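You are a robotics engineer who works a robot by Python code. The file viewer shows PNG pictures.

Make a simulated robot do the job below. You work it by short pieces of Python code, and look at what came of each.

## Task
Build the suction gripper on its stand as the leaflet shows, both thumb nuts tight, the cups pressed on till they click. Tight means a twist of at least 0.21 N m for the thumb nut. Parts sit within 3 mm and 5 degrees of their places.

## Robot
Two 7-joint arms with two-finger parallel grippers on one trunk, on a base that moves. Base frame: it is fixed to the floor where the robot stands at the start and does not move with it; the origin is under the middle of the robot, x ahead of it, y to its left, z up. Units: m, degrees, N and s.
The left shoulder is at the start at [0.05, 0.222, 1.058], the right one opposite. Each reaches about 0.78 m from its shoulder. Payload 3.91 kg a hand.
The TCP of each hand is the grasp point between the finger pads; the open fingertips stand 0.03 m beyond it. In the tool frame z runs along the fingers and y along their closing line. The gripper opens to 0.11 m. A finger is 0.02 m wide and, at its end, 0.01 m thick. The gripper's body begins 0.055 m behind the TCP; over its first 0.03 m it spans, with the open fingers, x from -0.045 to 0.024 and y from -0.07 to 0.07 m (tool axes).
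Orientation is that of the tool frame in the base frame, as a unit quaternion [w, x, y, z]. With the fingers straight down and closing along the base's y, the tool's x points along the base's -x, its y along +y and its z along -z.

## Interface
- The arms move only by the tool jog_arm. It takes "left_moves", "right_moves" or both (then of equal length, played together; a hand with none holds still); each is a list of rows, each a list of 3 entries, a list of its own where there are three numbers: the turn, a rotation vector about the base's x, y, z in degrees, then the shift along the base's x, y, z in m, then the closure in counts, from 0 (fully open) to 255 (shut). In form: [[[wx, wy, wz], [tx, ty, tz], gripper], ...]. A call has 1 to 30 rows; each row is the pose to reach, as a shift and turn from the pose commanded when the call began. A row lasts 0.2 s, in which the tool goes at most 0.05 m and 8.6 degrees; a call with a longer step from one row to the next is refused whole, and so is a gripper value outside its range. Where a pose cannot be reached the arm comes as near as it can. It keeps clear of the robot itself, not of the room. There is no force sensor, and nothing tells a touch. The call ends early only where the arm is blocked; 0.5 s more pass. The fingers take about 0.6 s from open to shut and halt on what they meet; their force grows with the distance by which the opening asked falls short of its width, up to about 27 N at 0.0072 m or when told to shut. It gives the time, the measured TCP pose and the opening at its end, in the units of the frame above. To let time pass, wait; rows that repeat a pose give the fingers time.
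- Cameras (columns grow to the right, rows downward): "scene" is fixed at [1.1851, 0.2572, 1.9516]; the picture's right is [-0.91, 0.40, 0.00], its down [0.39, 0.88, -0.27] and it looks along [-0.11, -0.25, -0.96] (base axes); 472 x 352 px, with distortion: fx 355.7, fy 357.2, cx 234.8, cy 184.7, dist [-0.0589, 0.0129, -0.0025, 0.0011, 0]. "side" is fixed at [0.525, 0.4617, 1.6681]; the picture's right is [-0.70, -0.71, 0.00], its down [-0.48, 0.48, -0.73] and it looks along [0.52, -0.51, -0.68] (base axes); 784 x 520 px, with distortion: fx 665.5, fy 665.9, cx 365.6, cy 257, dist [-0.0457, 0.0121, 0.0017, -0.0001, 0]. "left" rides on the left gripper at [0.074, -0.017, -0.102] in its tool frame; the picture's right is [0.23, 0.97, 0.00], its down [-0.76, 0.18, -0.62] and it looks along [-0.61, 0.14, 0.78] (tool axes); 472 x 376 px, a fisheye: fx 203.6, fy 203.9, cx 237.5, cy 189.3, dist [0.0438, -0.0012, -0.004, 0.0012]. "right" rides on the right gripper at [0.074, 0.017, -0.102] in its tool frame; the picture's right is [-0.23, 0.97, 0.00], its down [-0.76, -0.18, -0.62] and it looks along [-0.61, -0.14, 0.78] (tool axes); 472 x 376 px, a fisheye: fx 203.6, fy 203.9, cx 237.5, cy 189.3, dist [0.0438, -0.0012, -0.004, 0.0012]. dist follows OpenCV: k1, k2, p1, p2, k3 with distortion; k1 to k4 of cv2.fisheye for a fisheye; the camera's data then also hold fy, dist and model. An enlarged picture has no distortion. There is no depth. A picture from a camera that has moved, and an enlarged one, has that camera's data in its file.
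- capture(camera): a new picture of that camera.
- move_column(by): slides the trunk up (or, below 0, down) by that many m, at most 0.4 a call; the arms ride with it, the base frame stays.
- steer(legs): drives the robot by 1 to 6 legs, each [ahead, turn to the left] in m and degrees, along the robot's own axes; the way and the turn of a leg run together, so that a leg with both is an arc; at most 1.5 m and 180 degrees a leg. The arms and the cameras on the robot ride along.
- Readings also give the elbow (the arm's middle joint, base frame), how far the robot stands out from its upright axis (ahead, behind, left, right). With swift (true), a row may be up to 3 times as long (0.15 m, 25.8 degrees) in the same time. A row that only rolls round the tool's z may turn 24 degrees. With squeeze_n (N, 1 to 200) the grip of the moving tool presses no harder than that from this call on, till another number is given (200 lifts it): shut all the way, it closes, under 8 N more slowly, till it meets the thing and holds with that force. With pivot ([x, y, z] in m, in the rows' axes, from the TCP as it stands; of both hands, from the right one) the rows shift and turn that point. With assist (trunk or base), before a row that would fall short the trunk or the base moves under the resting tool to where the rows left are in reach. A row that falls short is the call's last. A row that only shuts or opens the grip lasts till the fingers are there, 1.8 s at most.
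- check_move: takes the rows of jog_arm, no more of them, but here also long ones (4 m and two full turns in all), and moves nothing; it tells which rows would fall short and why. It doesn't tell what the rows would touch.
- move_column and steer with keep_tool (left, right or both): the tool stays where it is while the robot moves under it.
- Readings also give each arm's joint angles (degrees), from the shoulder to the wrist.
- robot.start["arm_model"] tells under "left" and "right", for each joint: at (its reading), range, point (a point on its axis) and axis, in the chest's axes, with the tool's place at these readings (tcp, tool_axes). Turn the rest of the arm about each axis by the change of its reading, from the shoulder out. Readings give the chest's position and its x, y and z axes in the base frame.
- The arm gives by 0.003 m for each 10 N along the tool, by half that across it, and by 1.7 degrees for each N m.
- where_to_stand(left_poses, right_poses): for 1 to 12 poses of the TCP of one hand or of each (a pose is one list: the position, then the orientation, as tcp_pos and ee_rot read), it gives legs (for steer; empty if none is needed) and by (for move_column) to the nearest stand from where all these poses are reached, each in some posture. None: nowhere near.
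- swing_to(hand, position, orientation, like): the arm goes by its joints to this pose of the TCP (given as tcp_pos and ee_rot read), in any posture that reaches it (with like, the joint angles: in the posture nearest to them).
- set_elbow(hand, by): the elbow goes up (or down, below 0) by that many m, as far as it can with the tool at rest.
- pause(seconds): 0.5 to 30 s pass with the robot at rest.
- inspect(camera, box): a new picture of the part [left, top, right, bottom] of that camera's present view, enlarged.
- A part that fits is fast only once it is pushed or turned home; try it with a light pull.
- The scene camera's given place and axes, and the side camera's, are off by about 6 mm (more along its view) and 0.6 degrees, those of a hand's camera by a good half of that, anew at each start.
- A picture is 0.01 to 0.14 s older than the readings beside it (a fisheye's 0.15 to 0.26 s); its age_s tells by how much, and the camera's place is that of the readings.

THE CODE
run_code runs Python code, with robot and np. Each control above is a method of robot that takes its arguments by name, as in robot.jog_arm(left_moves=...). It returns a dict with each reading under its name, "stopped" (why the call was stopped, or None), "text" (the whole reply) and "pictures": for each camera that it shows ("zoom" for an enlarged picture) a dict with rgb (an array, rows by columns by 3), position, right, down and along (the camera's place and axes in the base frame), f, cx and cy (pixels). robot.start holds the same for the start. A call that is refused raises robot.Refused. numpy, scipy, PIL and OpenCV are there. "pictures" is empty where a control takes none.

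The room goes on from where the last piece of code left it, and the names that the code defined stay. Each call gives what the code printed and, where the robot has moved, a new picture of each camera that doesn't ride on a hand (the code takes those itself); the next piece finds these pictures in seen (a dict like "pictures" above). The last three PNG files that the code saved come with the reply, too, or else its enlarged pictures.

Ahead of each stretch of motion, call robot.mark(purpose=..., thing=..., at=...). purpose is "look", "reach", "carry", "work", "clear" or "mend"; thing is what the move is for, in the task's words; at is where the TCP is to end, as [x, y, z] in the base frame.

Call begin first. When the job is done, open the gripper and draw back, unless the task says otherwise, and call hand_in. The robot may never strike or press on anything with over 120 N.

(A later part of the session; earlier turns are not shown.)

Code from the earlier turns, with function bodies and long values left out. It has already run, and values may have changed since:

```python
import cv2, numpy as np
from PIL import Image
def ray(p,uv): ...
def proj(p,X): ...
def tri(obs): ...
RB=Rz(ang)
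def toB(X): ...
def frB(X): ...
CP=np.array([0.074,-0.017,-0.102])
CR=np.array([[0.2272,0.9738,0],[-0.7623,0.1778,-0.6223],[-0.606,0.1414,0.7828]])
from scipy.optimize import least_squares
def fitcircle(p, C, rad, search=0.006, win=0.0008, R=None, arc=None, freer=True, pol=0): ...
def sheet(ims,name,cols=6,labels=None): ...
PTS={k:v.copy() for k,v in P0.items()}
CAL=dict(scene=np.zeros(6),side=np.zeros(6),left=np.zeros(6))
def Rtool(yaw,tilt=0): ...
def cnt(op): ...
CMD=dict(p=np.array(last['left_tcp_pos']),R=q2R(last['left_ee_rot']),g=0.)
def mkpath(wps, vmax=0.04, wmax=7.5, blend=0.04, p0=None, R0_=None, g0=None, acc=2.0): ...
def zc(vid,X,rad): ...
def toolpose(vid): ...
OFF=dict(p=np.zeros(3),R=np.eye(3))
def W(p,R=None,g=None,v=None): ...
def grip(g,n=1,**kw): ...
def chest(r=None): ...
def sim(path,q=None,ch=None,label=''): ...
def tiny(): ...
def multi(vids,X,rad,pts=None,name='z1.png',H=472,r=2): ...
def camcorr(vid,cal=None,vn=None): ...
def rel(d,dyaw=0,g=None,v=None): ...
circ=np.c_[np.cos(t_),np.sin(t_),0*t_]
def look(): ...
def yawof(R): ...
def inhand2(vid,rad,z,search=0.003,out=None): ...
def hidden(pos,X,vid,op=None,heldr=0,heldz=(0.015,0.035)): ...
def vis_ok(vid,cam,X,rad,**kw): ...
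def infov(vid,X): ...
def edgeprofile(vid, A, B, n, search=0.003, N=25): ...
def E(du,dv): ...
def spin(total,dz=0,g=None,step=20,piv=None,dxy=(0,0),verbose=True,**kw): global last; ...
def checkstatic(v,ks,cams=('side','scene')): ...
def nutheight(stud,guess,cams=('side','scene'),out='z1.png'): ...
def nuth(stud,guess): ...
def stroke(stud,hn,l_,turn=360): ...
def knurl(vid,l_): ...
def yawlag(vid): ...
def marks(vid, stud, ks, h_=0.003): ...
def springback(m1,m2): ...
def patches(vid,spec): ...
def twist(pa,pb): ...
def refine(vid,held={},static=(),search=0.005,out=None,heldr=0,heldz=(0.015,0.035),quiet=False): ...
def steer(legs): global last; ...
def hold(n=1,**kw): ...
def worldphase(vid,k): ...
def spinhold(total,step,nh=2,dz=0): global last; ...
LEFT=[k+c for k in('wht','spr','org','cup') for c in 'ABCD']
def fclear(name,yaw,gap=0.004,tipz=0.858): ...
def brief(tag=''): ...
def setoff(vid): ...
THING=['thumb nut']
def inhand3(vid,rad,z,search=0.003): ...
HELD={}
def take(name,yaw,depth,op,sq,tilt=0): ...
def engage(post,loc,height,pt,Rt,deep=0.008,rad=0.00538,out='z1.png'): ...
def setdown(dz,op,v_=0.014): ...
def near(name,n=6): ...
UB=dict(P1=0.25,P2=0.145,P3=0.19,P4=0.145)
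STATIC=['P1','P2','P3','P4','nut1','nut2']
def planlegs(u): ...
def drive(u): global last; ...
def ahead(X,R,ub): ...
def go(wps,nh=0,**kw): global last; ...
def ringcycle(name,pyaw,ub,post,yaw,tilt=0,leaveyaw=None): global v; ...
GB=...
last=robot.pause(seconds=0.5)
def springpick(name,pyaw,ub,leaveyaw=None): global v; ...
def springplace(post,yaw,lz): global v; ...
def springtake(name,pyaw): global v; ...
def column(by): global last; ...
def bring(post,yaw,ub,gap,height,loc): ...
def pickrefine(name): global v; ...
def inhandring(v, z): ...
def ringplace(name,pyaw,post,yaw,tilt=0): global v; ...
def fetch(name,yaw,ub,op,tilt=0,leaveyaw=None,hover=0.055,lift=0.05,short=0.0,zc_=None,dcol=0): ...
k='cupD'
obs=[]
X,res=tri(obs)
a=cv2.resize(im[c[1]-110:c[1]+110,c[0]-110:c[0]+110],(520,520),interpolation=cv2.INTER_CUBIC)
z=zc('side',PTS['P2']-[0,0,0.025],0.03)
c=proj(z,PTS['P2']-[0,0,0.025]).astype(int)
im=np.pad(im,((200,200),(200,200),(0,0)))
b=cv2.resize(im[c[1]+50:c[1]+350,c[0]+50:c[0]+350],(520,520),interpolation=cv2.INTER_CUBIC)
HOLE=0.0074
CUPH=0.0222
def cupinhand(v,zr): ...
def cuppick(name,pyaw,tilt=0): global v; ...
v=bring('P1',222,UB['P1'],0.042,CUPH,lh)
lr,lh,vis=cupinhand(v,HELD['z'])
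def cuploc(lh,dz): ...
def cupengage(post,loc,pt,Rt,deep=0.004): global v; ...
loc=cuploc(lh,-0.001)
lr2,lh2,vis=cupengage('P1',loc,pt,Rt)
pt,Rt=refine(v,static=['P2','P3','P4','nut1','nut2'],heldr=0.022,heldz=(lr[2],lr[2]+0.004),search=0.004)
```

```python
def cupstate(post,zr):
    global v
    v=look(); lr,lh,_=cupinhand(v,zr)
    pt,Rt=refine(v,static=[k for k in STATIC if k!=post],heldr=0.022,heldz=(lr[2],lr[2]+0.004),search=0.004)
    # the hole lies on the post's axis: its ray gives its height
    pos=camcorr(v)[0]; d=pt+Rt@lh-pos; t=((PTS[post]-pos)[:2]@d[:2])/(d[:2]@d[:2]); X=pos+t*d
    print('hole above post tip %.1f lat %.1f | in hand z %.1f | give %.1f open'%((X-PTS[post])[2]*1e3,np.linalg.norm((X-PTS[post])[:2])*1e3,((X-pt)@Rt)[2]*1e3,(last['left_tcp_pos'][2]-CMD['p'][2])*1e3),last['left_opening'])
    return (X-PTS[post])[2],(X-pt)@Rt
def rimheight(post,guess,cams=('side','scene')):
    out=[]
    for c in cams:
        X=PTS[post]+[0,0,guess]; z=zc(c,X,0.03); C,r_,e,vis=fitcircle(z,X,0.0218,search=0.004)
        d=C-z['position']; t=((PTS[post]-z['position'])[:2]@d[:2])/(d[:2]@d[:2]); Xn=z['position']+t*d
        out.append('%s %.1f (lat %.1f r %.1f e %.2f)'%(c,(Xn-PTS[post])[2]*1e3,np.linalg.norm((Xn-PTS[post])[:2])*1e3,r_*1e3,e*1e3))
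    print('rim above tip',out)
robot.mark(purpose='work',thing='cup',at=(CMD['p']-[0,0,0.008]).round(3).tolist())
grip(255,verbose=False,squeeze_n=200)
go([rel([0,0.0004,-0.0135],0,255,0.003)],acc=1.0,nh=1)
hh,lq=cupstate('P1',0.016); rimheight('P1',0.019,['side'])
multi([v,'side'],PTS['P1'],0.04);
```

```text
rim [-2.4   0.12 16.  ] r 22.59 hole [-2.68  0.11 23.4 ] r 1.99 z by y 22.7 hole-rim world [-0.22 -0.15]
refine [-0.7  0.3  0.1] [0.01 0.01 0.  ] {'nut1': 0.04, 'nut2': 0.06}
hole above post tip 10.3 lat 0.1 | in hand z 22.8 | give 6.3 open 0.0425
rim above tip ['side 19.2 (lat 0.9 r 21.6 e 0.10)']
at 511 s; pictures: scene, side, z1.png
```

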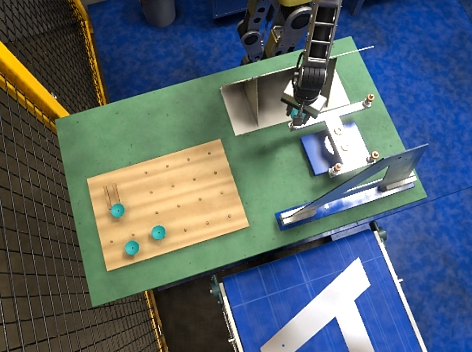

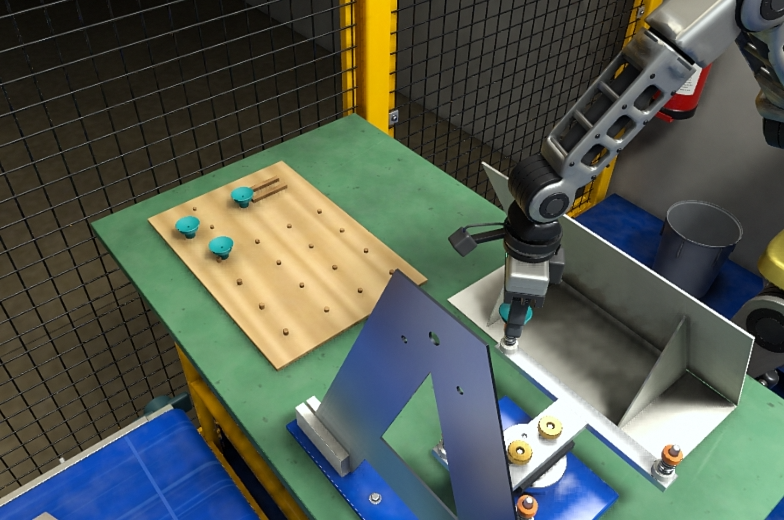

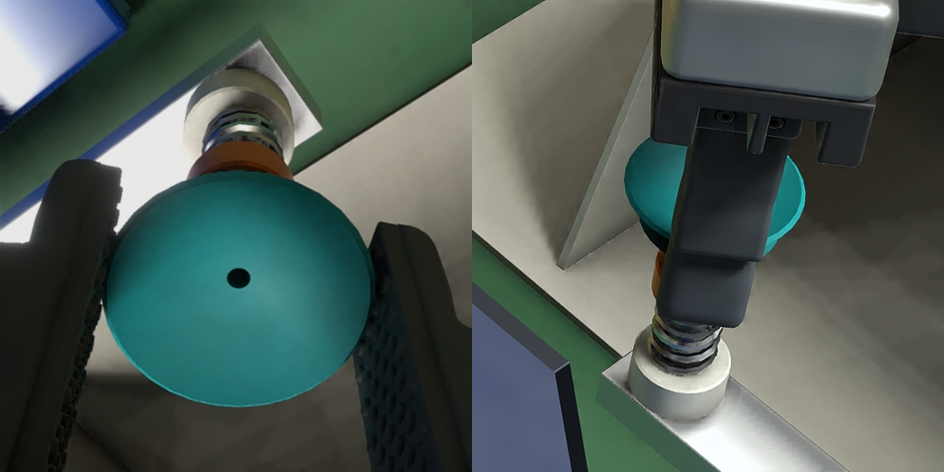

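```python
go([rel([0,0,0.0063+0.0024],0,255,0.004)],acc=1.0,nh=1)
h2,lq2=cupstate('P1',0.016); rimheight('P1',0.019,['side']); tiny()
```

```text
rim [-2.41  0.28 16.  ] r 22.71 hole [-2.68  0.12 23.4 ] r 2.00 z by y 22.6 hole-rim world [-0.32 -0.1 ]
refine [ 0.9  0.9 -0.7] [ 0.01 -0.04 -0.  ] {'nut1': 0.19, 'nut2': 0.16}
hole above post tip 10.3 lat 0.6 | in hand z 23.7 | give -2.2 open 0.0425
rim above tip ['side 19.2 (lat 1.2 r 21.7 e 0.10)']
at 512 s; pictures: scene, side, t.png
```

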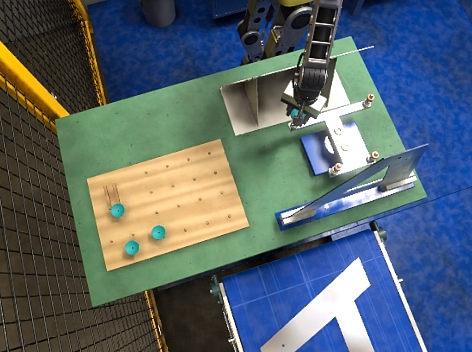

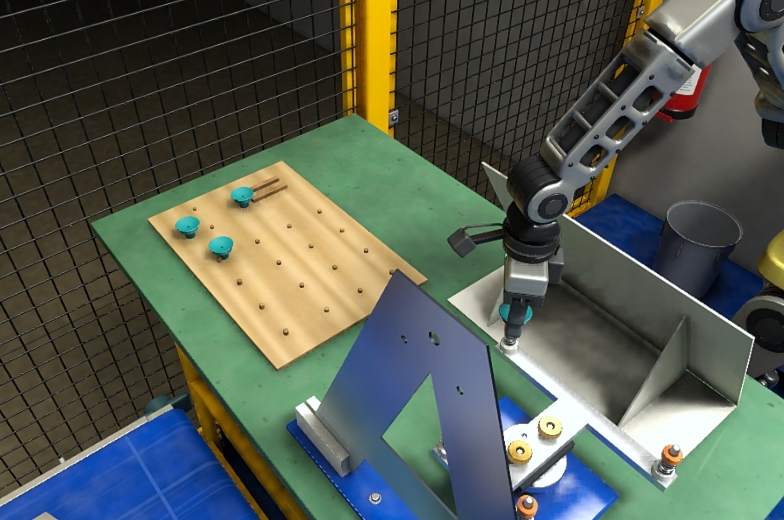

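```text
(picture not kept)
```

```python
def cupplace(post,yaw,lh):
    global v
    v=bring(post,yaw,UB[post],0.042,CUPH,lh)
    lr,lh,vis=cupinhand(v,HELD['z']); assert abs(lh[1])<0.0007 and np.linalg.norm((toolpose(v)[1]@(lh-lr))[:2])<0.0007
    zy=(CP+CAL['left'][:3]@CR); zy=(zy+(lh-zy)*(0.00002-zy[1])/(lh[1]-zy[1]))[2]; dz=float(np.clip(0.55*(zy-lh[2]),-0.0015,0.0015)); loc=cuploc(lh,dz)
    pt,Rt=refine(v,static=STATIC,heldr=0.022,heldz=(lr[2],lr[2]+0.004),search=0.004); assert post in RES and max(RES.values())<0.8
    print('over post',((pt+Rt@loc-PTS[post])@RB*1e3).round(1))
    lr2,lh2,vis=cupengage(post,loc,pt,Rt)
    give=last['left_tcp_pos'][2]-CMD['p'][2]; print('give %.1f'%(give*1e3))
    assert np.linalg.norm(lh2-lh)<0.0008 and np.linalg.norm(lr2-lr)<0.0008 and give<0.0025
    robot.mark(purpose='work',thing='cup',at=(CMD['p']-[0,0,0.008]).round(3).tolist())
    grip(255,verbose=False,squeeze_n=200)
    go([rel([0,0,-0.0138],0,255,0.003)],acc=1.0,nh=1)
    v=look(); cupinhand(v,HELD['z']); rimheight(post,0.019); give=last['left_tcp_pos'][2]-CMD['p'][2]; z1=last['left_tcp_pos'][2]; print('pressed, give %.1f'%(give*1e3))
    Z1=zc(v,PTS[post]-[0,0,0.015],0.04)
    assert give>0.004
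    go([rel([0,0,give+0.0026],0,255,0.004)],acc=1.0,nh=1)
    v=look(); cupinhand(v,HELD['z']); rimheight(post,0.019); print('pulled, give %.1f, hand rose %.1f'%((last['left_tcp_pos'][2]-CMD['p'][2])*1e3,(last['left_tcp_pos'][2]-z1)*1e3))
    Z2=zc(v,PTS[post]-[0,0,0.015],0.04)
    sheet([cv2.resize(z['rgb'],(300,300),interpolation=cv2.INTER_AREA) for z in(Z1,Z2)],'z1.png',2)
    STATIC.remove(post)
STATIC.remove('P1')
grip(cnt(0.054),verbose=False)
v=fetch('cupA',145,0.69,0.054,lift=0.04,leaveyaw=175)
lr,lh,vis=cuppick('cupA',145); rimheight('P1',0.019)
cupplace('P2',140,lh)
```

```text
sim q [-18. 127. -47.  69. -20.  60. -59.] J2 3 [0.024 0.112 0.54 ] err 0.0001
drove t518 [0.9634 0.3884 1.0679] open 0.0536 q [-16, 126, -45, 69, -22, 60, -57] elbz 1.38 base [ 0.699 -0.291 -0.271]
hover t521 [0.9543 0.3911 0.9391] open 0.0536 q [-24, 108, -33, 65, -38, 50, -80] elbz 1.30 base [ 0.7   -0.291 -0.271]
refine [ 0.9  0.4 -0.1] [ 0.   -0.01 -0.  ] {'cupA': 0.05}
grip t524 [0.9553 0.3904 0.9043] open 0.042 q [-34, 105, -25, 63, -40, 48, -80] elbz 1.27 base [ 0.7   -0.291 -0.271]
rim [ 0.13 -0.24 17.  ] r 21.67 hole [-0.21 -0.16 24.4 ] r 1.94 z by y 25.8 hole-rim world [-0.31  0.15]
rim above tip ['side 18.6 (lat 0.6 r 21.8 e 0.12)', 'scene 17.0 (lat 0.2 r 21.7 e 0.13)']
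sim q [   6.  147. -112.  103.    9.   44. -155.] J2 0 [0.069 0.306 1.056] err 0.0001
drove t530 [0.1111 0.3063 1.0794] open 0.042 q [5, 146, -111, 103, 9, 43, -154] elbz 1.46 base [ 0.179 -0.29   0.329]
rim [ 0.07 -0.16 17.  ] r 21.69 hole [-0.2  -0.16 24.4 ] r 1.93 z by y 25.8 hole-rim world [-0.22  0.15]
refine [ 0.3 -0.2  0.5] [ 0.02 -0.03  0.05] {'P3': 0.34, 'P4': 0.16, 'nut1': 0.13, 'nut2': 0.31}
Traceback (most recent call last):
  File "code103", line 27, in <module>
    cupplace('P2',140,lh)
    ~~~~~~~~^^^^^^^^^^^^^
  File "code103", line 7, in cupplace
    pt,Rt=refine(v,static=STATIC,heldr=0.022,heldz=(lr[2],lr[2]+0.004),search=0.004); assert post in RES and max(RES.values())<0.8
                                                                                             ^^^^^^^^^^^^^^^^^^^^^^^^^^^^^^^^^^^^^
AssertionError
at 531 s; pictures: scene, side, 1324_zoom.png, 1325_zoom.png, 1326_zoom.png
```

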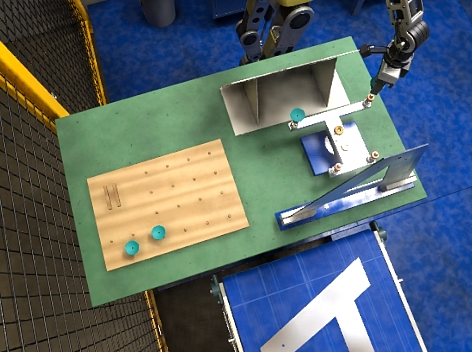

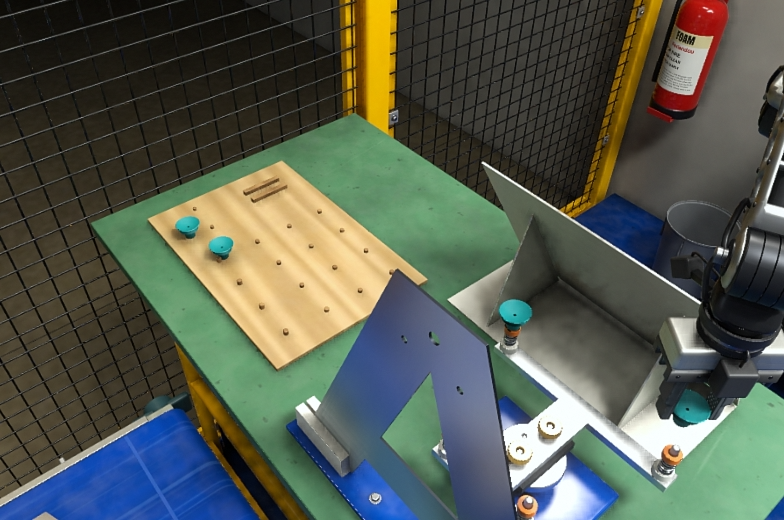

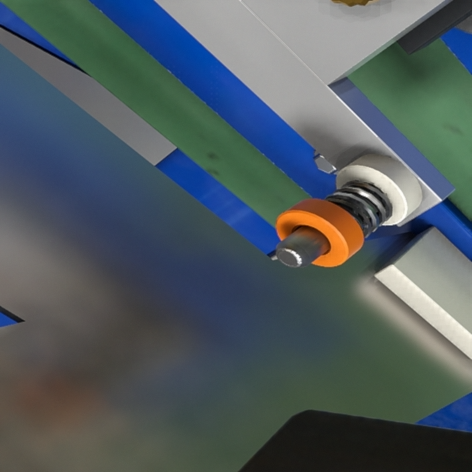

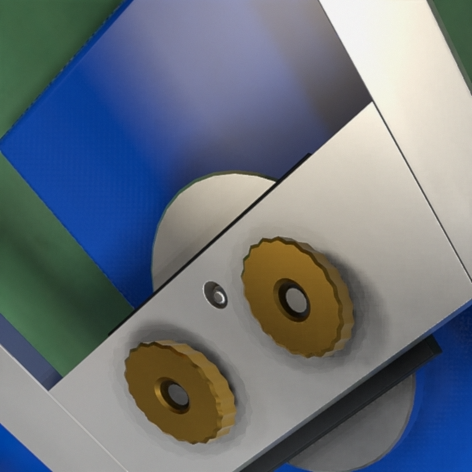

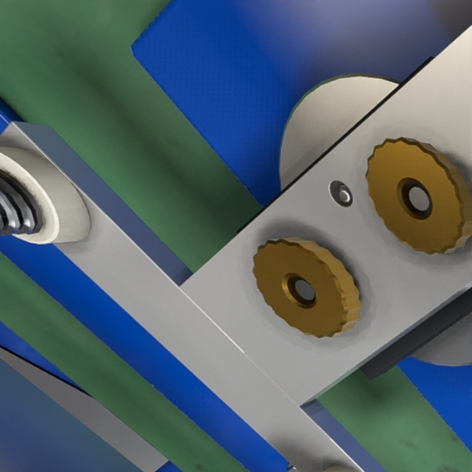

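```python
def cupfinish(post):
    global v
    lr,lh,vis=cupinhand(v,HELD['z']); assert abs(lh[1])<0.0007 and np.linalg.norm((toolpose(v)[1]@(lh-lr))[:2])<0.0007
    zy=(CP+CAL['left'][:3]@CR); zy=(zy+(lh-zy)*(0.00002-zy[1])/(lh[1]-zy[1]))[2]; dz=float(np.clip(0.55*(zy-lh[2]),-0.0015,0.0015)); loc=cuploc(lh,dz)
    pt,Rt=refine(v,dict(hole=(loc,0.002,['side'] if post=='P2' else [])),static=STATIC,heldr=0.022,heldz=(lr[2],lr[2]+0.004),search=0.003); assert (post in RES or len(RES)>=2) and max(RES.values())<0.9
    print('over post',((pt+Rt@loc-PTS[post])@RB*1e3).round(1))
    lr2,lh2,vis=cupengage(post,loc,pt,Rt)
    give=last['left_tcp_pos'][2]-CMD['p'][2]; print('give %.1f'%(give*1e3))
    assert np.linalg.norm(lh2-lh)<0.0008 and np.linalg.norm(lr2-lr)<0.0008 and give<0.0025
    cuppress(post)
def cuppress(post):
    global v
    robot.mark(purpose='work',thing='cup',at=(CMD['p']-[0,0,0.008]).round(3).tolist())
    grip(255,verbose=False,squeeze_n=200)
    go([rel([0,0,-0.0138],0,255,0.003)],acc=1.0,nh=1)
    v=look(); cupinhand(v,HELD['z']); rimheight(post,0.018); give=last['left_tcp_pos'][2]-CMD['p'][2]; z1=last['left_tcp_pos'][2]; print('pressed, give %.1f'%(give*1e3))
    Z1=zc(v,PTS[post]-[0,0,0.015],0.04)
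    assert give>0.004
    go([rel([0,0,give+0.0026],0,255,0.004)],acc=1.0,nh=1)
    v=look(); cupinhand(v,HELD['z']); rimheight(post,0.018); print('pulled, give %.1f, hand rose %.1f'%((last['left_tcp_pos'][2]-CMD['p'][2])*1e3,(last['left_tcp_pos'][2]-z1)*1e3))
    Z2=zc(v,PTS[post]-[0,0,0.015],0.04)
    sheet([cv2.resize(z['rgb'],(300,300),interpolation=cv2.INTER_AREA) for z in(Z1,Z2)],'z1.png',2)
    STATIC.remove(post)
cupfinish('P2')
```

```text
rim [ 0.07 -0.16 17.  ] r 21.69 hole [-0.2  -0.16 24.4 ] r 1.93 z by y 25.8 hole-rim world [-0.22  0.16]
refine [ 0.1  0.1 -0. ] [ 0.03 -0.07 -0.01] {'holeside': 0.05, 'P3': 0.27, 'P4': 0.32, 'nut1': 0.25, 'nut2': 0.35}
over post [10.6 -1.8 63.2]
sim q [   9.  140. -114.  102.   11.   38. -157.] J2 1 [0.029 0.185 0.274] err 0.0000
rim [ 0.1  -0.17 17.  ] r 21.61 hole [-0.15 -0.16 24.4 ] r 1.93 z by y 25.8 hole-rim world [-0.2   0.13]
give 1.1
rim [ 0.05 -0.19 17.  ] r 21.72 hole [-0.17 -0.13 24.4 ] r 1.94 z by y 25.6 hole-rim world [-0.21  0.15]
rim above tip ['side 17.9 (lat 0.0 r 21.9 e 0.05)', 'scene 18.1 (lat 0.0 r 22.0 e 0.09)']
pressed, give 5.8
rim [ 0.03 -0.15 17.  ] r 21.73 hole [-0.19 -0.11 24.4 ] r 1.94 z by y 25.4 hole-rim world [-0.21  0.13]
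rim above tip ['side 17.9 (lat 0.1 r 21.9 e 0.05)', 'scene 17.9 (lat 0.0 r 21.9 e 0.07)']
pulled, give -2.5, hand rose 0.1
at 539 s; pictures: scene, side, z1.png
```

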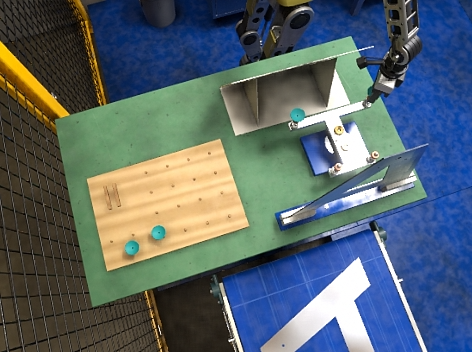

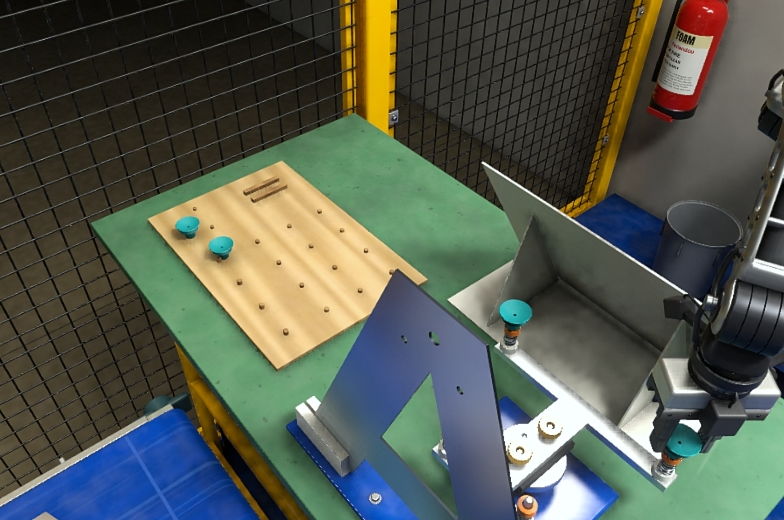

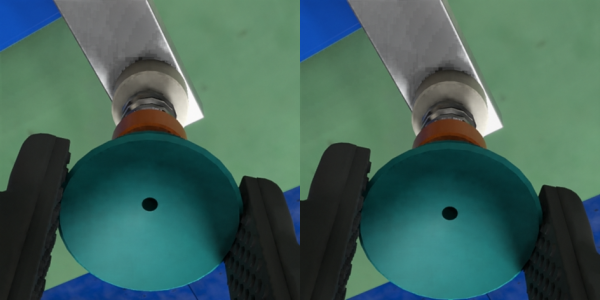

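```python
def cupcarry(post,yaw,lh):
    global v
    v=bring(post,yaw,UB[post],0.044,CUPH,lh); cupfinish(post)
grip(cnt(0.054),verbose=False)
v=fetch('cupC',100,0.70,0.054,tilt=11,lift=0.04)
lr,lh,vis=cuppick('cupC',100,tilt=11)
cupcarry('P4',108,lh)
```

```text
sim q [  -7.  123.  -68.   61.  -20.   53. -148.] J2 3 [0.03  0.044 0.402] err 0.0000
drove t548 [0.8614 0.4765 1.0671] open 0.0535 q [-16, 124, -70, 61, -5, 51, -156] elbz 1.37 base [ 0.704 -0.291 -0.771]
hover t550 [0.8498 0.4899 0.9414] open 0.0535 q [-25, 106, -58, 52, -13, 42, -152] elbz 1.29 base [ 0.705 -0.291 -0.771]
refine [ 0.2 -0.1  0.1] [ 0. -0.  0.] {'cupC': 0.05, 'cupB': 0.08}
grip t553 [0.8505 0.4933 0.9049] open 0.0431 q [-34, 99, -44, 46, -19, 43, -149] elbz 1.25 base [ 0.705 -0.291 -0.771]
rim [ 1.25 -0.1  17.  ] r 21.78 hole [ 2.36 -0.16 24.27] r 1.96 z by y 25.6 hole-rim world [-0.   0.3]
sim q [  -2.  125.  -99.   63.   10.   52. -172.] J7 0 [0.25  0.271 0.928] err 0.0001
Traceback (most recent call last):
  File "code105", line 8, in <module>
    cupcarry('P4',108,lh)
    ~~~~~~~~^^^^^^^^^^^^^
  File "code105", line 4, in cupcarry
    v=bring(post,yaw,UB[post],0.044,CUPH,lh); cupfinish(post)
  File "code93", line 23, in bring
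    go(([] if low>0.03 else [rel([0,0,0.04],0,255,0.018)])+[(Xa,Ra,255,0.032)]); assert abs(last['left_opening']-HELD['op'])<0.0015,'lost'
                                                                                        ^^^^^^^^^^^^^^^^^^^^^^^^^^^^^^^^^^^^^^^^^^^
AssertionError: lost
at 556 s; pictures: scene, side, 1361_zoom.png, 1362_zoom.png, 1366_zoom.png
```

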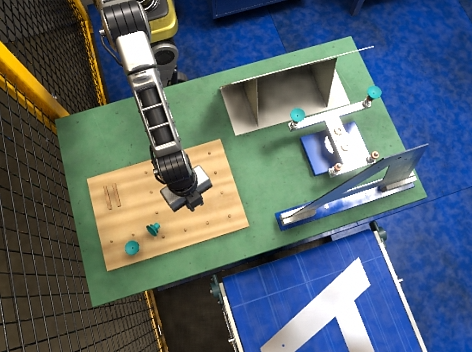

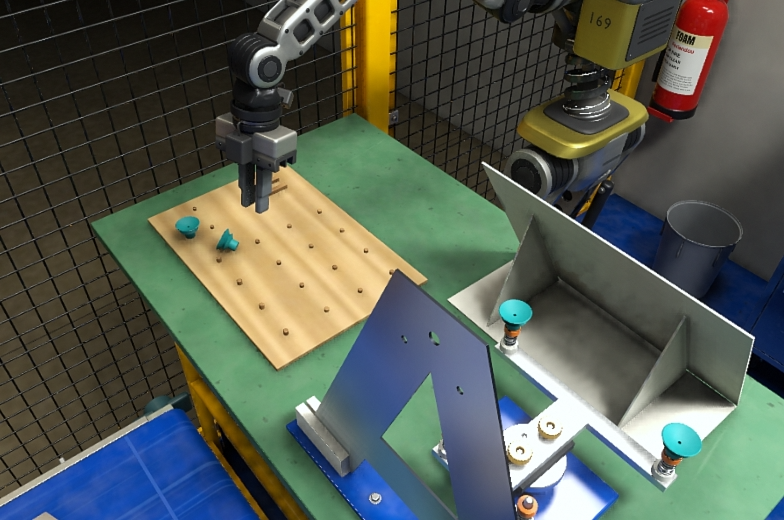

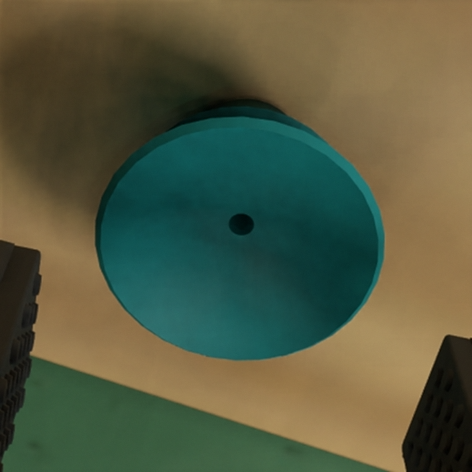

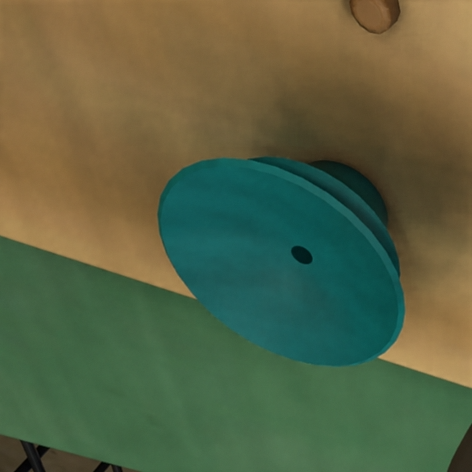

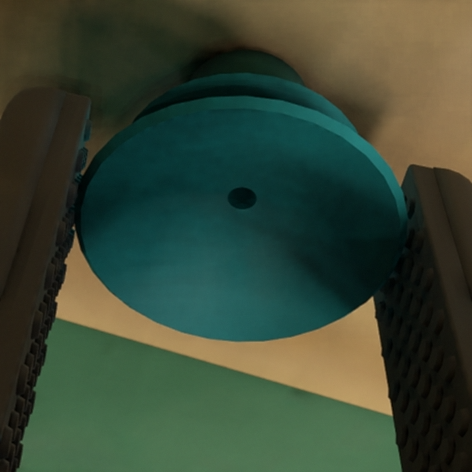

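```python
brief(); print(last['text'][-300:])
G=frB([0.862,0.47,0.87])
v=look()
Zs=multi([v,'side','scene'],G,0.05,H=520)
```

```text
t556 [0.7123 0.4816 1.0835] open 0.0137 q [10, 125, -97, 62, -9, 52, -161] elbz 1.38 base [ 0.705 -0.291 -0.771]
out the tool's z of: [20.0, -360.0]
trunk travel left (down, up): [-0.471, 0.012]
robot x, y, heading: [1.1029, -0.7367, -7.0]
stands out: [0.358, 0.293, 0.811, 0.442]
chest position: [1.1072, -0.7392, 1.2285]
chest axes: [[0.9931, -0.1177, -0.0002], [0.1177, 0.9931, 0.0001], [0.0002, -0.0001, 1.0]]
at 556 s; pictures: z1.png
```

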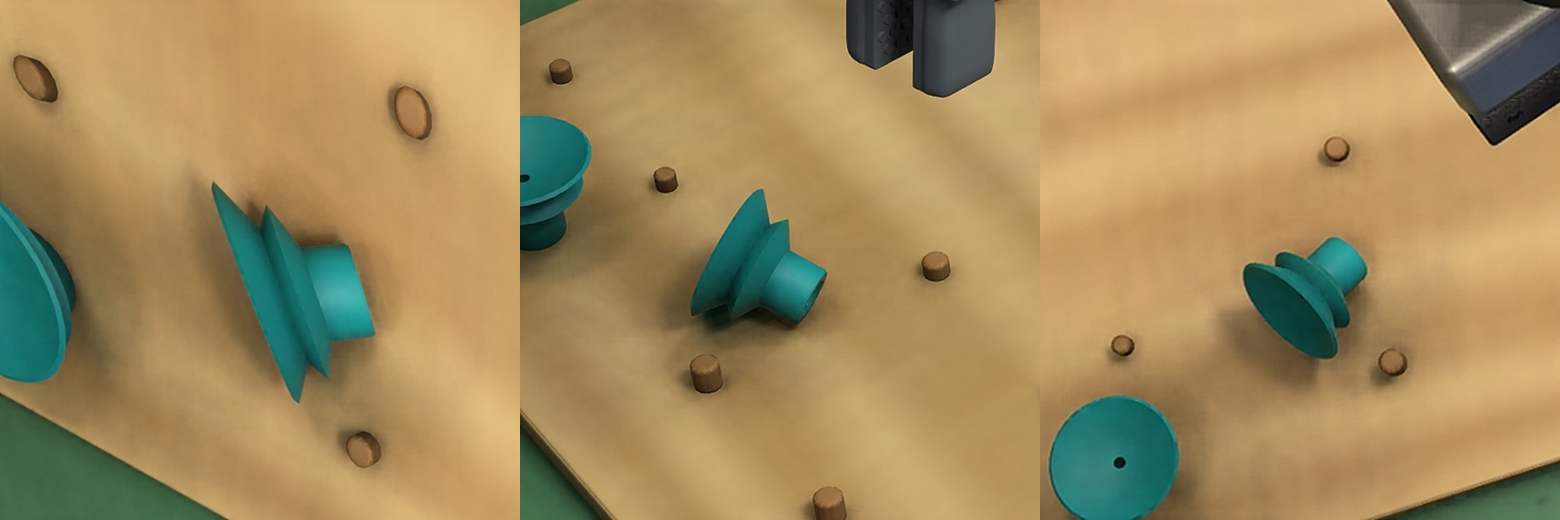

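```python
from scipy.ndimage import binary_fill_holes,label
def tealpts(z,X,n=140,vid=None):
    im=cv2.resize(z['rgb'],None,fx=2,fy=2,interpolation=cv2.INTER_CUBIC).astype(float); R_,G_,B_=im[...,0],im[...,1],im[...,2]
    m=((np.minimum(G_,B_)-R_)>0.42*np.maximum(G_,B_))&(np.abs(G_-B_)<0.28*np.maximum(G_,B_))&(G_>18)
    m=cv2.morphologyEx(m.astype(np.uint8),cv2.MORPH_OPEN,np.ones((3,3))); lab,nl=label(m); c=proj(z,X)*2; rp=2*z['f']*0.02/np.linalg.norm(X-z['position'])
    yy,xx=np.mgrid[:m.shape[0],:m.shape[1]]; keep=np.unique(lab[(np.hypot(xx-c[0],yy-c[1])<rp*0.9)&(m>0)]); m=binary_fill_holes(np.isin(lab,keep))
    cs=cv2.findContours(m.astype(np.uint8),cv2.RETR_EXTERNAL,cv2.CHAIN_APPROX_NONE)[0]; P=np.vstack([c_[:,0] for c_ in cs if len(c_)>60]); P=P[::max(1,len(P)//n)]
    uv=(P+0.5)/2-0.5; d=ray(z,uv)
    if vid is not None:
        Xs=z['position']+d*((X-z['position'])@d.T)[:,None]; cen=proj(z,X); out=uv+(uv-cen)/np.linalg.norm(uv-cen,axis=1)[:,None]*2
        dark=np.array([cv2.blur(im,(5,5))[int(np.clip(2*o[1],0,im.shape[0]-1)),int(np.clip(2*o[0],0,im.shape[1]-1))] for o in out])
        grey=(dark.max(1)-dark.min(1)<18)&(dark.mean(1)<110); d=d[~grey]; uv=uv[~grey]
    return z['position'],d,uv
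def sdpoly(r,h,prof):
    P=np.stack([r,h],-1)[...,None,:]; A=prof[:-1]; B=prof[1:]; t=np.clip(((P-A)*(B-A)).sum(-1)/((B-A)**2).sum(-1),0,1); d=np.linalg.norm(P-(A+t[...,None]*(B-A)),axis=-1).min(-1)
    inside=(h>0)&(h<prof[-1,1])&(r<np.interp(h,prof[1:-1,1],prof[1:-1,0])); return np.where(inside,-d,d)
def mkprof(p): return np.array([[0,0],[p[0],1e-5],[p[0],p[1]],[p[2],p[3]],[p[4],p[5]],[p[6],p[7]],[p[6]-0.001,p[8]],[0,p[8]+1e-5]])
PROF=np.array([0.009,0.011,0.0165,0.017,0.0125,0.021,0.022,0.0285,0.0297])
def silres(C,a,prof,data):
    out=[]; s=np.linspace(-0.028,0.028,141); B=C-a*prof[-2,1]
    for o,d,_ in data:
        t0=(C-a*0.008-o)@d.T; Q=o+d[:,None]*(t0[:,None]+s)[...,None]-B; h_=Q@a; r=np.linalg.norm(Q-h_[...,None]*a,axis=-1); out.append(sdpoly(r,h_,prof).min(1))
    return np.concatenate(out)
def axv(az,el): return RB@np.array([np.cos(np.radians(el))*np.cos(np.radians(az)),np.cos(np.radians(el))*np.sin(np.radians(az)),np.sin(np.radians(el))])
refine(v,static=['cupB','orgB'][:1])
G=frB([0.868,0.475,0.872]); Zs={c:zc(c,G,0.04) for c in(v,'side','scene')}; data=[tealpts(Zs[c],G) for c in Zs]
dataB=[tealpts(zc(c,PTS['cupB']-[0,0,0.01],0.035),PTS['cupB']-[0,0,0.01]) for c in('side','scene')]
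def f(x): return np.r_[silres(x[:3],axv(x[3]*1e3,x[4]*1e3),mkprof(x[5:14]),data),silres(x[14:17],np.array([0,0,1.]),mkprof(x[5:14]),dataB),(x[5:14]-PROF)*0.2]/2e-4
x0=np.r_[frB([0.876,0.488,0.877]),0.055,0.024,PROF,PTS['cupB']]
s=least_squares(f,x0,x_scale=1e-3,loss='soft_l1',diff_step=None,max_nfev=60); x=s.x
print('rim centre',toB(x[:3]),'az %.1f el %.1f'%(x[3]*1e3,x[4]*1e3),'prof',(x[5:14]*1e3).round(1),'cupB',toB(x[14:17]),'res mm',np.median(np.abs(s.fun))*0.2)
CC=x[:3].copy(); AZ,EL=x[3]*1e3,x[4]*1e3; PROF=x[5:14].copy()
def drawcup(z,C,a,H=420):
    s_=H/z['rgb'].shape[0]; im=cv2.resize(z['rgb'],None,fx=s_,fy=s_,interpolation=cv2.INTER_CUBIC); e1=np.cross(a,[0.1,0.2,1] if abs(a[2])<0.9 else [1,0,0]); e1/=np.linalg.norm(e1); e2=np.cross(a,e1); pr=mkprof(PROF)
    for r_,h_ in pr[[1,3,5]]:
        for u in proj(z,C-a*(pr[-2,1]-h_)+r_*(circ[::3,:1]*e1+circ[::3,1:2]*e2)): cv2.circle(im,(int(((u[0]+.5)*s_-.5)*16),int(((u[1]+.5)*s_-.5)*16)),14,(255,0,0),-1,cv2.LINE_AA,4)
    w=im.shape[1]; return im[:H,max(0,(w-H)//2):max(0,(w-H)//2)+H]
sheet([drawcup(Zs[c],CC,axv(AZ,EL),360) for c in Zs],'z1.png',3)
```

```text
refine [-0.1 -0.8 -0.1] [-0.02  0.01 -0.01] {'cupB': 0.13}
rim centre [0.8696 0.4858 0.873 ] az 40.8 el 9.4 prof [ 9.1 23.5 20.4 15.5  4.8 38.8 22.9 25.6 27.7] cupB [0.939  0.5174 0.885 ] res mm 0.09979499379073925
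at 556 s; pictures: z1.png
```

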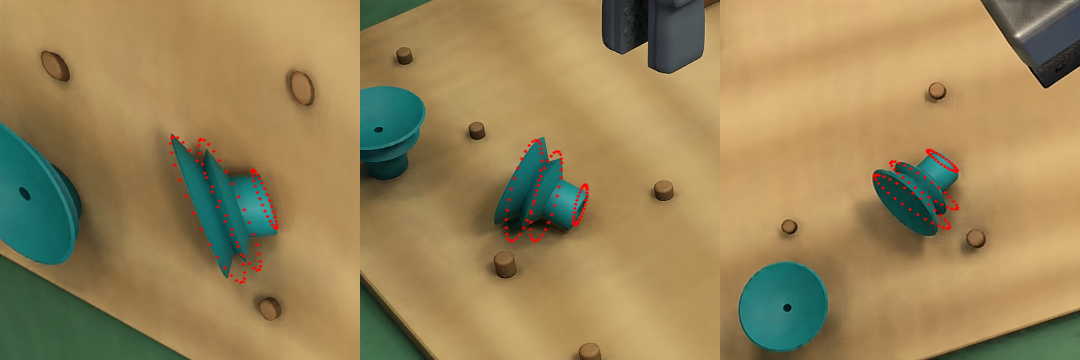

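```python
PROF=np.array([0.009,0.011,0.0165,0.017,0.0125,0.021,0.022,0.0285,0.0297])
def numjac(f,x,st):
    f0=f(x); return np.array([(f(x+np.eye(len(x))[i]*st)-f(x-np.eye(len(x))[i]*st))/(2*st) for i in range(len(x))]).T
def fit1(x0,data):
    g=lambda x:silres(x[:3]*1e-3,axv(x[3],x[4]),mkprof(PROF),data)/3e-4
    return least_squares(g,x0,jac=lambda x:numjac(g,x,0.15),loss='soft_l1',max_nfev=30)
best=None
for az in(35,50,65):
    s=fit1(np.r_[frB([0.874,0.487,0.877])*1e3,az,24],data)
    if best is None or s.cost<best.cost: best=s
x=best.x; print(toB(x[:3]*1e-3),x[3:],np.median(np.abs(best.fun))*0.3)
P0_=PROF*1e3
g=lambda x:np.r_[silres(x[:3]*1e-3,axv(x[3],x[4]),mkprof(x[5:14]*1e-3),data)/2e-4,silres(x[14:17]*1e-3,np.array([0,0,1.]),mkprof(x[5:14]*1e-3),dataB)/2e-4,(x[5:14]-P0_)/0.5]
s=least_squares(g,np.r_[x,P0_,PTS['cupB']*1e3],jac=lambda x:numjac(g,x,0.1),loss='soft_l1',max_nfev=20); x=s.x
print('rim centre',toB(x[:3]*1e-3),'az %.1f el %.1f'%(x[3],x[4]),'prof',x[5:14].round(1),'cupB',toB(x[14:17]*1e-3),'res',np.median(np.abs(s.fun))*0.2)
CC=x[:3]*1e-3; AZ,EL=x[3],x[4]; PROF=x[5:14]*1e-3
sheet([drawcup(Zs[c],CC,axv(AZ,EL),360) for c in Zs],'z1.png',3)
```

```text
[0.871  0.4848 0.8788] [33.7285 25.8558] 0.4483260839681004
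rim centre [0.8705 0.4844 0.8777] az 33.8 el 24.1 prof [ 8.7 13.2 16.6 17.9 11.9 21.6 22.  29.9 28.8] cupB [0.9387 0.5177 0.885 ] res 0.0792192025576651
at 556 s; pictures: z1.png
```

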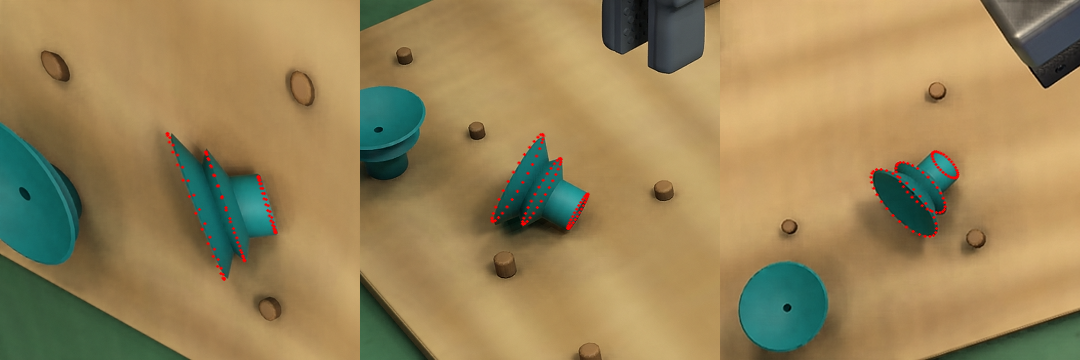

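```python
a_=axv(AZ,EL); CR_=CC+a_*0.0011
Xp,res=tri([(Zs['side'],proj(Zs['side'],frB([0.844,0.509,0.866]))),(Zs['scene'],proj(Zs['scene'],frB([0.844,0.509,0.866])))])
obs=[]
for c in('side','scene'):
    X=frB([0.844,0.509,0.866]); C,r_,e,vis=fitcircle(Zs[c],X,0.0035,search=0.003,win=0.0005); obs.append((Zs[c],proj(Zs[c],C))); print(r_,e)
print('peg top',toB(tri(obs)[0]))
chL=(chest()[0]-[0,0,0.10],chest()[1]); q=np.radians(last['left_joint angles'])
p0=CMD['p']-[0,0,0.10]; Rv=Rtool(AZ+180); pg=CR_+[0,0,0.021]
q1=sim(mkpath([(pg+[0,0,0.045],Rv,0)],p0=p0),q,chL,'hover'); q2=sim(mkpath([(pg,Rv,0)],p0=pg+[0,0,0.045],R0_=Rv),q1,chL,'grasp')
for A,spot in((34,(0.888,0.395)),(20,(0.888,0.395)),(50,(0.888,0.395)),(34,(0.81,0.395))):
    Ru=Rtool(A+180,-(90-EL)); ps=frB([*spot,0.8863])-Ru[:,2]*0.021
    q3=sim(mkpath([(pg+[0,0,0.04],Rv,0),(ps+[0,0,0.05],Ru,0),(ps,Ru,0)],p0=pg,R0_=Rv),q2,chL,'up %d'%A)
    print('   lowest gripper z',(ps+GB@Ru.T)[:,2].min())
    pr=frB([*spot,0.886+0.055]); q4=sim(mkpath([(ps-Ru[:,2]*0.02+[0,0,0.045],Ru,0),(pr,Rtool(A+150),0),(pr-[0,0,0.038],Rtool(A+150),0)],p0=ps,R0_=Ru),q3,chL,'  regrip')
```

```text
0.0037147371707133134 6.983390071393282e-05
0.00378700027380533 6.162306229939e-05
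peg top [0.8434 0.51   0.8651]
hover q [-14. 109. -56.  38. -19.  72. -39.] sw 18 elb [0.794 0.216 1.203] minlim J7 12 leaf 0.209 A 0.235 umax 0.954 err 0.0001
grasp q [-17. 103. -51.  37. -23.  69. -38.] sw 22 elb [0.792 0.222 1.176] minlim J4 35 leaf 0.218 A 0.338 umax 0.954 err 0.0001
up 34 q [  88.  141. -121.  104.   75.    8. -172.] sw 67 elb [0.542 0.131 1.127] minlim J7 0 leaf 0.024 A 0.319 umax 0.954 err 0.0001
   lowest gripper z 0.8735762982144548
  regrip q [-10. 123. -65.  77. -15.  48. -62.] sw 11 elb [0.799 0.187 1.272] minlim J7 2 leaf 0.028 A 0.319 umax 0.986 err 0.0001
up 20 q [  41.  120. -118.   93.   80.   51. -155.] sw 17 elb [0.668 0.195 1.225] minlim J7 17 leaf 0.119 A 0.296 umax 0.954 err 0.0001
   lowest gripper z 0.8735762982144548
  regrip q [-10. 123. -65.  77. -16.  48. -75.] sw 12 elb [0.797 0.188 1.272] minlim J2 15 leaf 0.114 A 0.298 umax 0.991 err 0.0001
up 50 q [  84.  138. -122.  113.  -27.  -27.  -60.] sw 64 elb [0.554 0.143 1.14 ] minlim J2 7 leaf 0.024 A 0.341 umax 0.954 err 0.0001
   lowest gripper z 0.8735762982144548
  regrip q [-15. 124. -64.  77.  -9.  47. -49.] sw 7 elb [0.811 0.184 1.274] minlim J2 4 leaf 0.029 A 0.351 umax 0.981 err 0.0001
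up 34 q [  54.  132. -129.  100.   85.   45. -163.] sw 23 elb [0.604 0.162 1.228] minlim J2 8 leaf 0.058 A 0.261 umax 0.954 err 0.0001
   lowest gripper z 0.8735762982144548
  regrip q [ -3. 126. -81.  81.  -6.  44. -76.] sw 4 elb [0.775 0.182 1.285] minlim J2 6 leaf 0.056 A 0.263 umax 0.908 err 0.0001
at 556 s; pictures: none, as the robot has not moved
```

```python
print(CMD,OFF,LEFT,STATIC,HELD,THING)
print(CR_,AZ,EL)
print(PROF)
print({k:np.round(toB(p),4) for k,p in PTS.items() if 'cup' in k or k.startswith('P')})
```

```text
{'p': array([1.1956, 0.0314, 1.0816]), 'R': array([[ 0.1877, -0.9816, -0.0365],
       [-0.9635, -0.1912,  0.1873],
       [-0.1908,  0.    , -0.9816]]), 'g': 255} {'p': array([0., 0., 0.]), 'R': array([[1., 0., 0.],
       [0., 1., 0.],
       [0., 0., 1.]])} ['cupB'] ['P3', 'P4', 'nut1', 'nut2'] {'name': 'cupC', 'z': 0.017, 'tilt': 11, 'op': 0.0431, 'zoff': np.float64(0.00036111273620309525)} ['cup']
[1.3528 0.0166 0.8782] 33.77930448551436 24.138135409370708
[0.0087 0.0132 0.0166 0.0179 0.0119 0.0216 0.022  0.0299 0.0288]
{'cupA': array([0.9543, 0.3921, 0.8859]), 'cupB': array([0.9382, 0.5174, 0.8858]), 'cupC': array([0.8494, 0.4969, 0.8859]), 'cupD': array([0.6621, 0.4617, 0.8859]), 'P1': array([0.3494, 0.3093, 0.9912]), 'P2': array([0.0989, 0.3082, 0.9912]), 'P3': array([0.2834, 0.4894, 0.9912]), 'P4': array([0.1631, 0.4887, 0.9911])}
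at 556 s; pictures: none, as the robot has not moved
```

```python
v=look()
Zs=multi([v,'side','scene'],CR_,0.07,name='z1.png')
Image.fromarray(robot.capture(camera='side')['pictures']['side']['rgb']).save('z2.png')
brief()
```

```text
 t556 [0.7123 0.4816 1.0835] open 0.0137 q [10, 125, -97, 62, -9, 52, -161] elbz 1.38 base [ 0.705 -0.291 -0.771]
at 556 s; pictures: z1.png, z2.png
```

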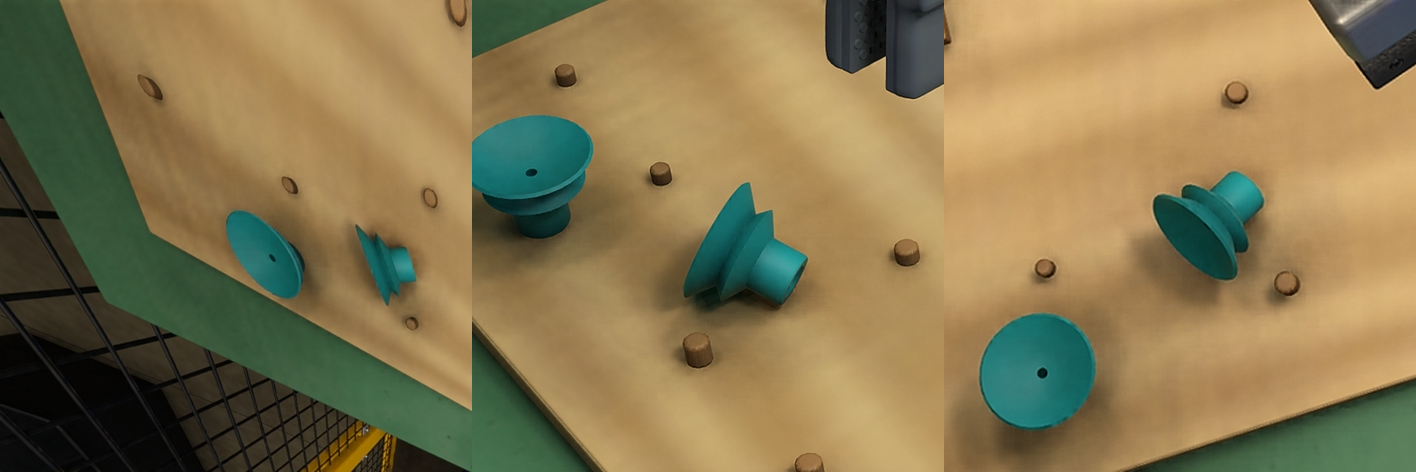

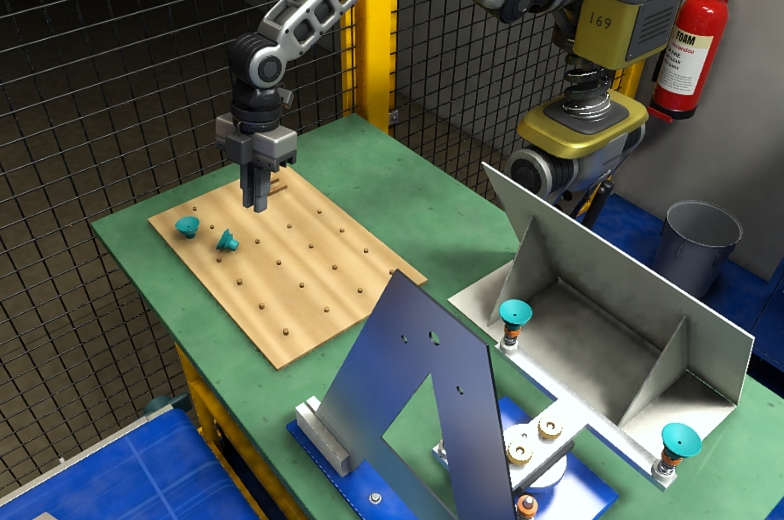

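```python
robot.mark(purpose='mend',thing='cup',at=(CR_+[0,0,0.021]).round(3).tolist())
column(-0.10)
pg=CR_+[0,0,0.021]; Rg=Rtool(AZ+180)
go([(pg+[0,0,0.045],Rg,cnt(0.056),0.03)],nh=1); brief('hover')
v=look()
Zs=multi([v,'side','scene'],CR_,0.06,pts=[CR_],name='z1.png')
```

```text
column t558 [0.7122 0.4819 0.9843] open 0.0001 q [10, 125, -97, 62, -9, 52, -161] elbz 1.28 base [ 0.705 -0.291 -0.771]
hover t563 [0.8689 0.4844 0.9408] open 0.056 q [-33, 113, -62, 38, 8, 70, -48] elbz 1.21 base [ 0.705 -0.291 -0.771]
at 563 s; pictures: scene, side, z1.png
```

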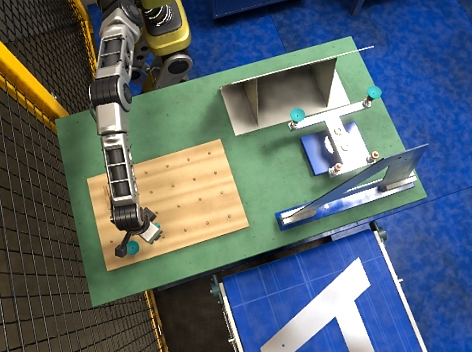

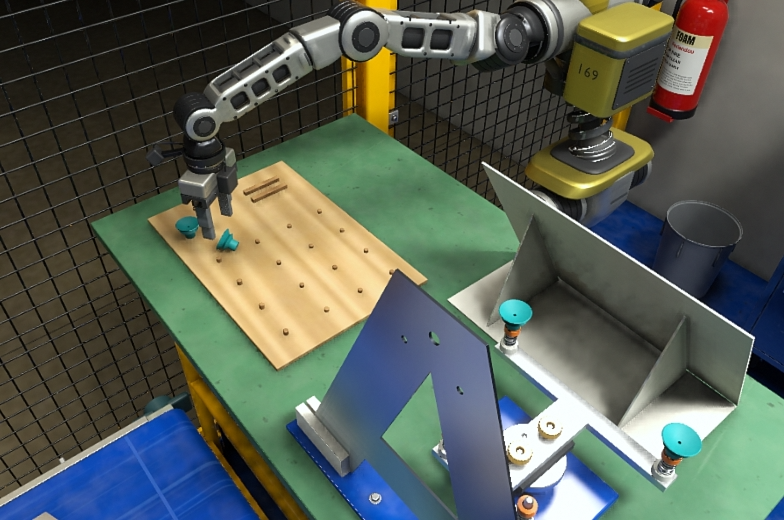

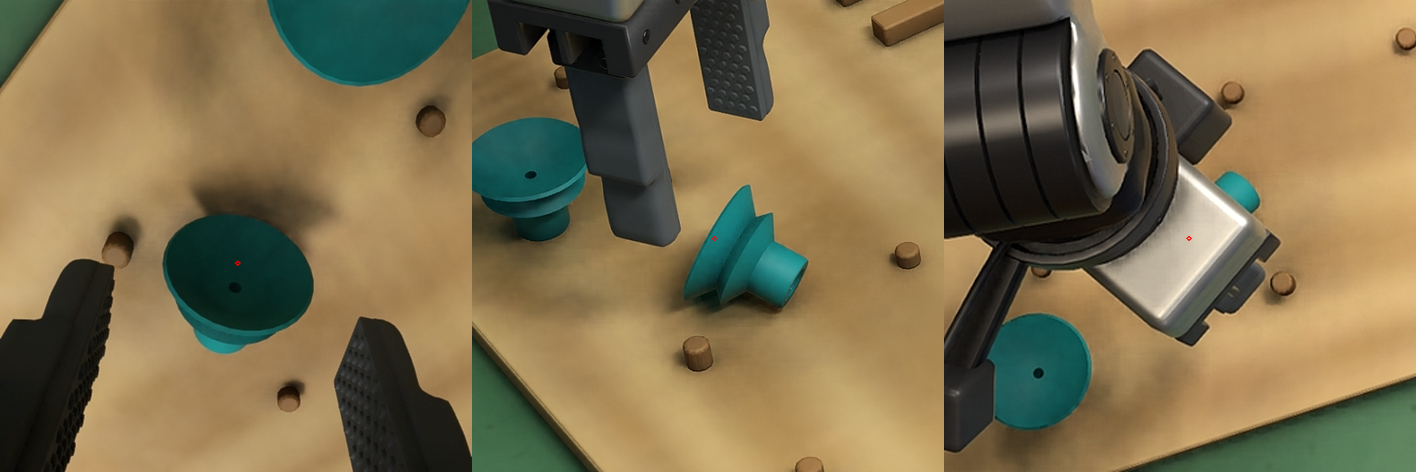

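```python
pt,Rt=refine(v,static=['cupB'])
print(toB(pt),toB(last['left_tcp_pos']),toB(CMD['p']))
zz=[zc(v,CR_,0.045),zc('side',CR_,0.045)]
data=[tealpts(zz[0],CR_,vid=v),tealpts(zz[1],CR_-axv(AZ,EL)*0.008,vid=v)]
s=fit1(np.r_[CR_*1e3,AZ,EL],data); C=s.x[:3]*1e-3; print(toB(C),s.x[3:],np.sqrt(np.mean(s.fun**2))*0.3)
Image.fromarray(np.hstack([drawcup(z,C,axv(*s.x[3:])) for z in zz])).save('z1.png')
print('in tool',(C-pt)@Rt, (CR_-pt)@Rt)
```

```text
refine [ 0.7  1.9 -0. ] [ 0.02 -0.01  0.  ] {'cupB': 0.1}
[0.8703 0.487  0.9419] [0.8689 0.4844 0.9408] [0.8713 0.485  0.9442]
[0.8701 0.4844 0.8784] [34.0666 25.4128] 0.2220553838055716
in tool [-0.0018  0.0022  0.0635] [-0.0005  0.0024  0.0637]
at 563 s; pictures: z1.png
```

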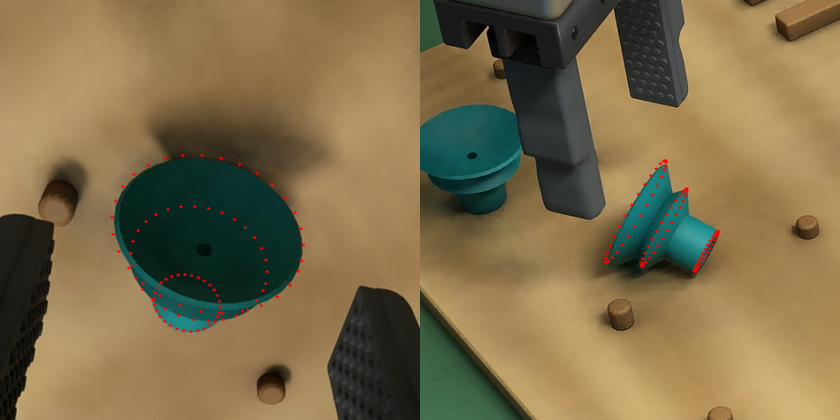

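```python
CR_=C.copy(); AZ,EL=s.x[3],s.x[4]
setoff(v); pg=CR_+[0,0,0.020]; Rg=Rtool(AZ+180)
robot.mark(purpose='mend',thing='cup',at=pg.round(3).tolist())
go([W(pg,Rg,cnt(0.054),0.012)],acc=1.5)
grip(255,verbose=False,squeeze_n=7); brief('grip')
v=look(); Za=[zc(v,CR_,0.045),zc('side',CR_,0.045)]
op0=last['left_opening']
if abs(op0-0.0435)<0.002:
    go([rel([0,0,0.04],0,255,0.014)],nh=1); brief('lift')
    v=look(); X=CR_+[0,0,0.04]; Za+=[zc(v,X,0.045),zc('side',X,0.045)]
sheet([cv2.resize(z['rgb'][:,max(0,(z['rgb'].shape[1]-z['rgb'].shape[0])//2):][:,:z['rgb'].shape[0]],(340,340),interpolation=cv2.INTER_AREA) for z in Za],'z1.png',4)
```

```text
grip t566 [0.8717 0.4832 0.8995] open 0.042 q [-41, 110, -55, 39, 9, 66, -47] elbz 1.19 base [ 0.705 -0.291 -0.771]
lift t568 [0.87   0.4829 0.938 ] open 0.042 q [-34, 113, -63, 40, 10, 69, -48] elbz 1.21 base [ 0.705 -0.291 -0.771]
at 568 s; pictures: scene, side, z1.png
```

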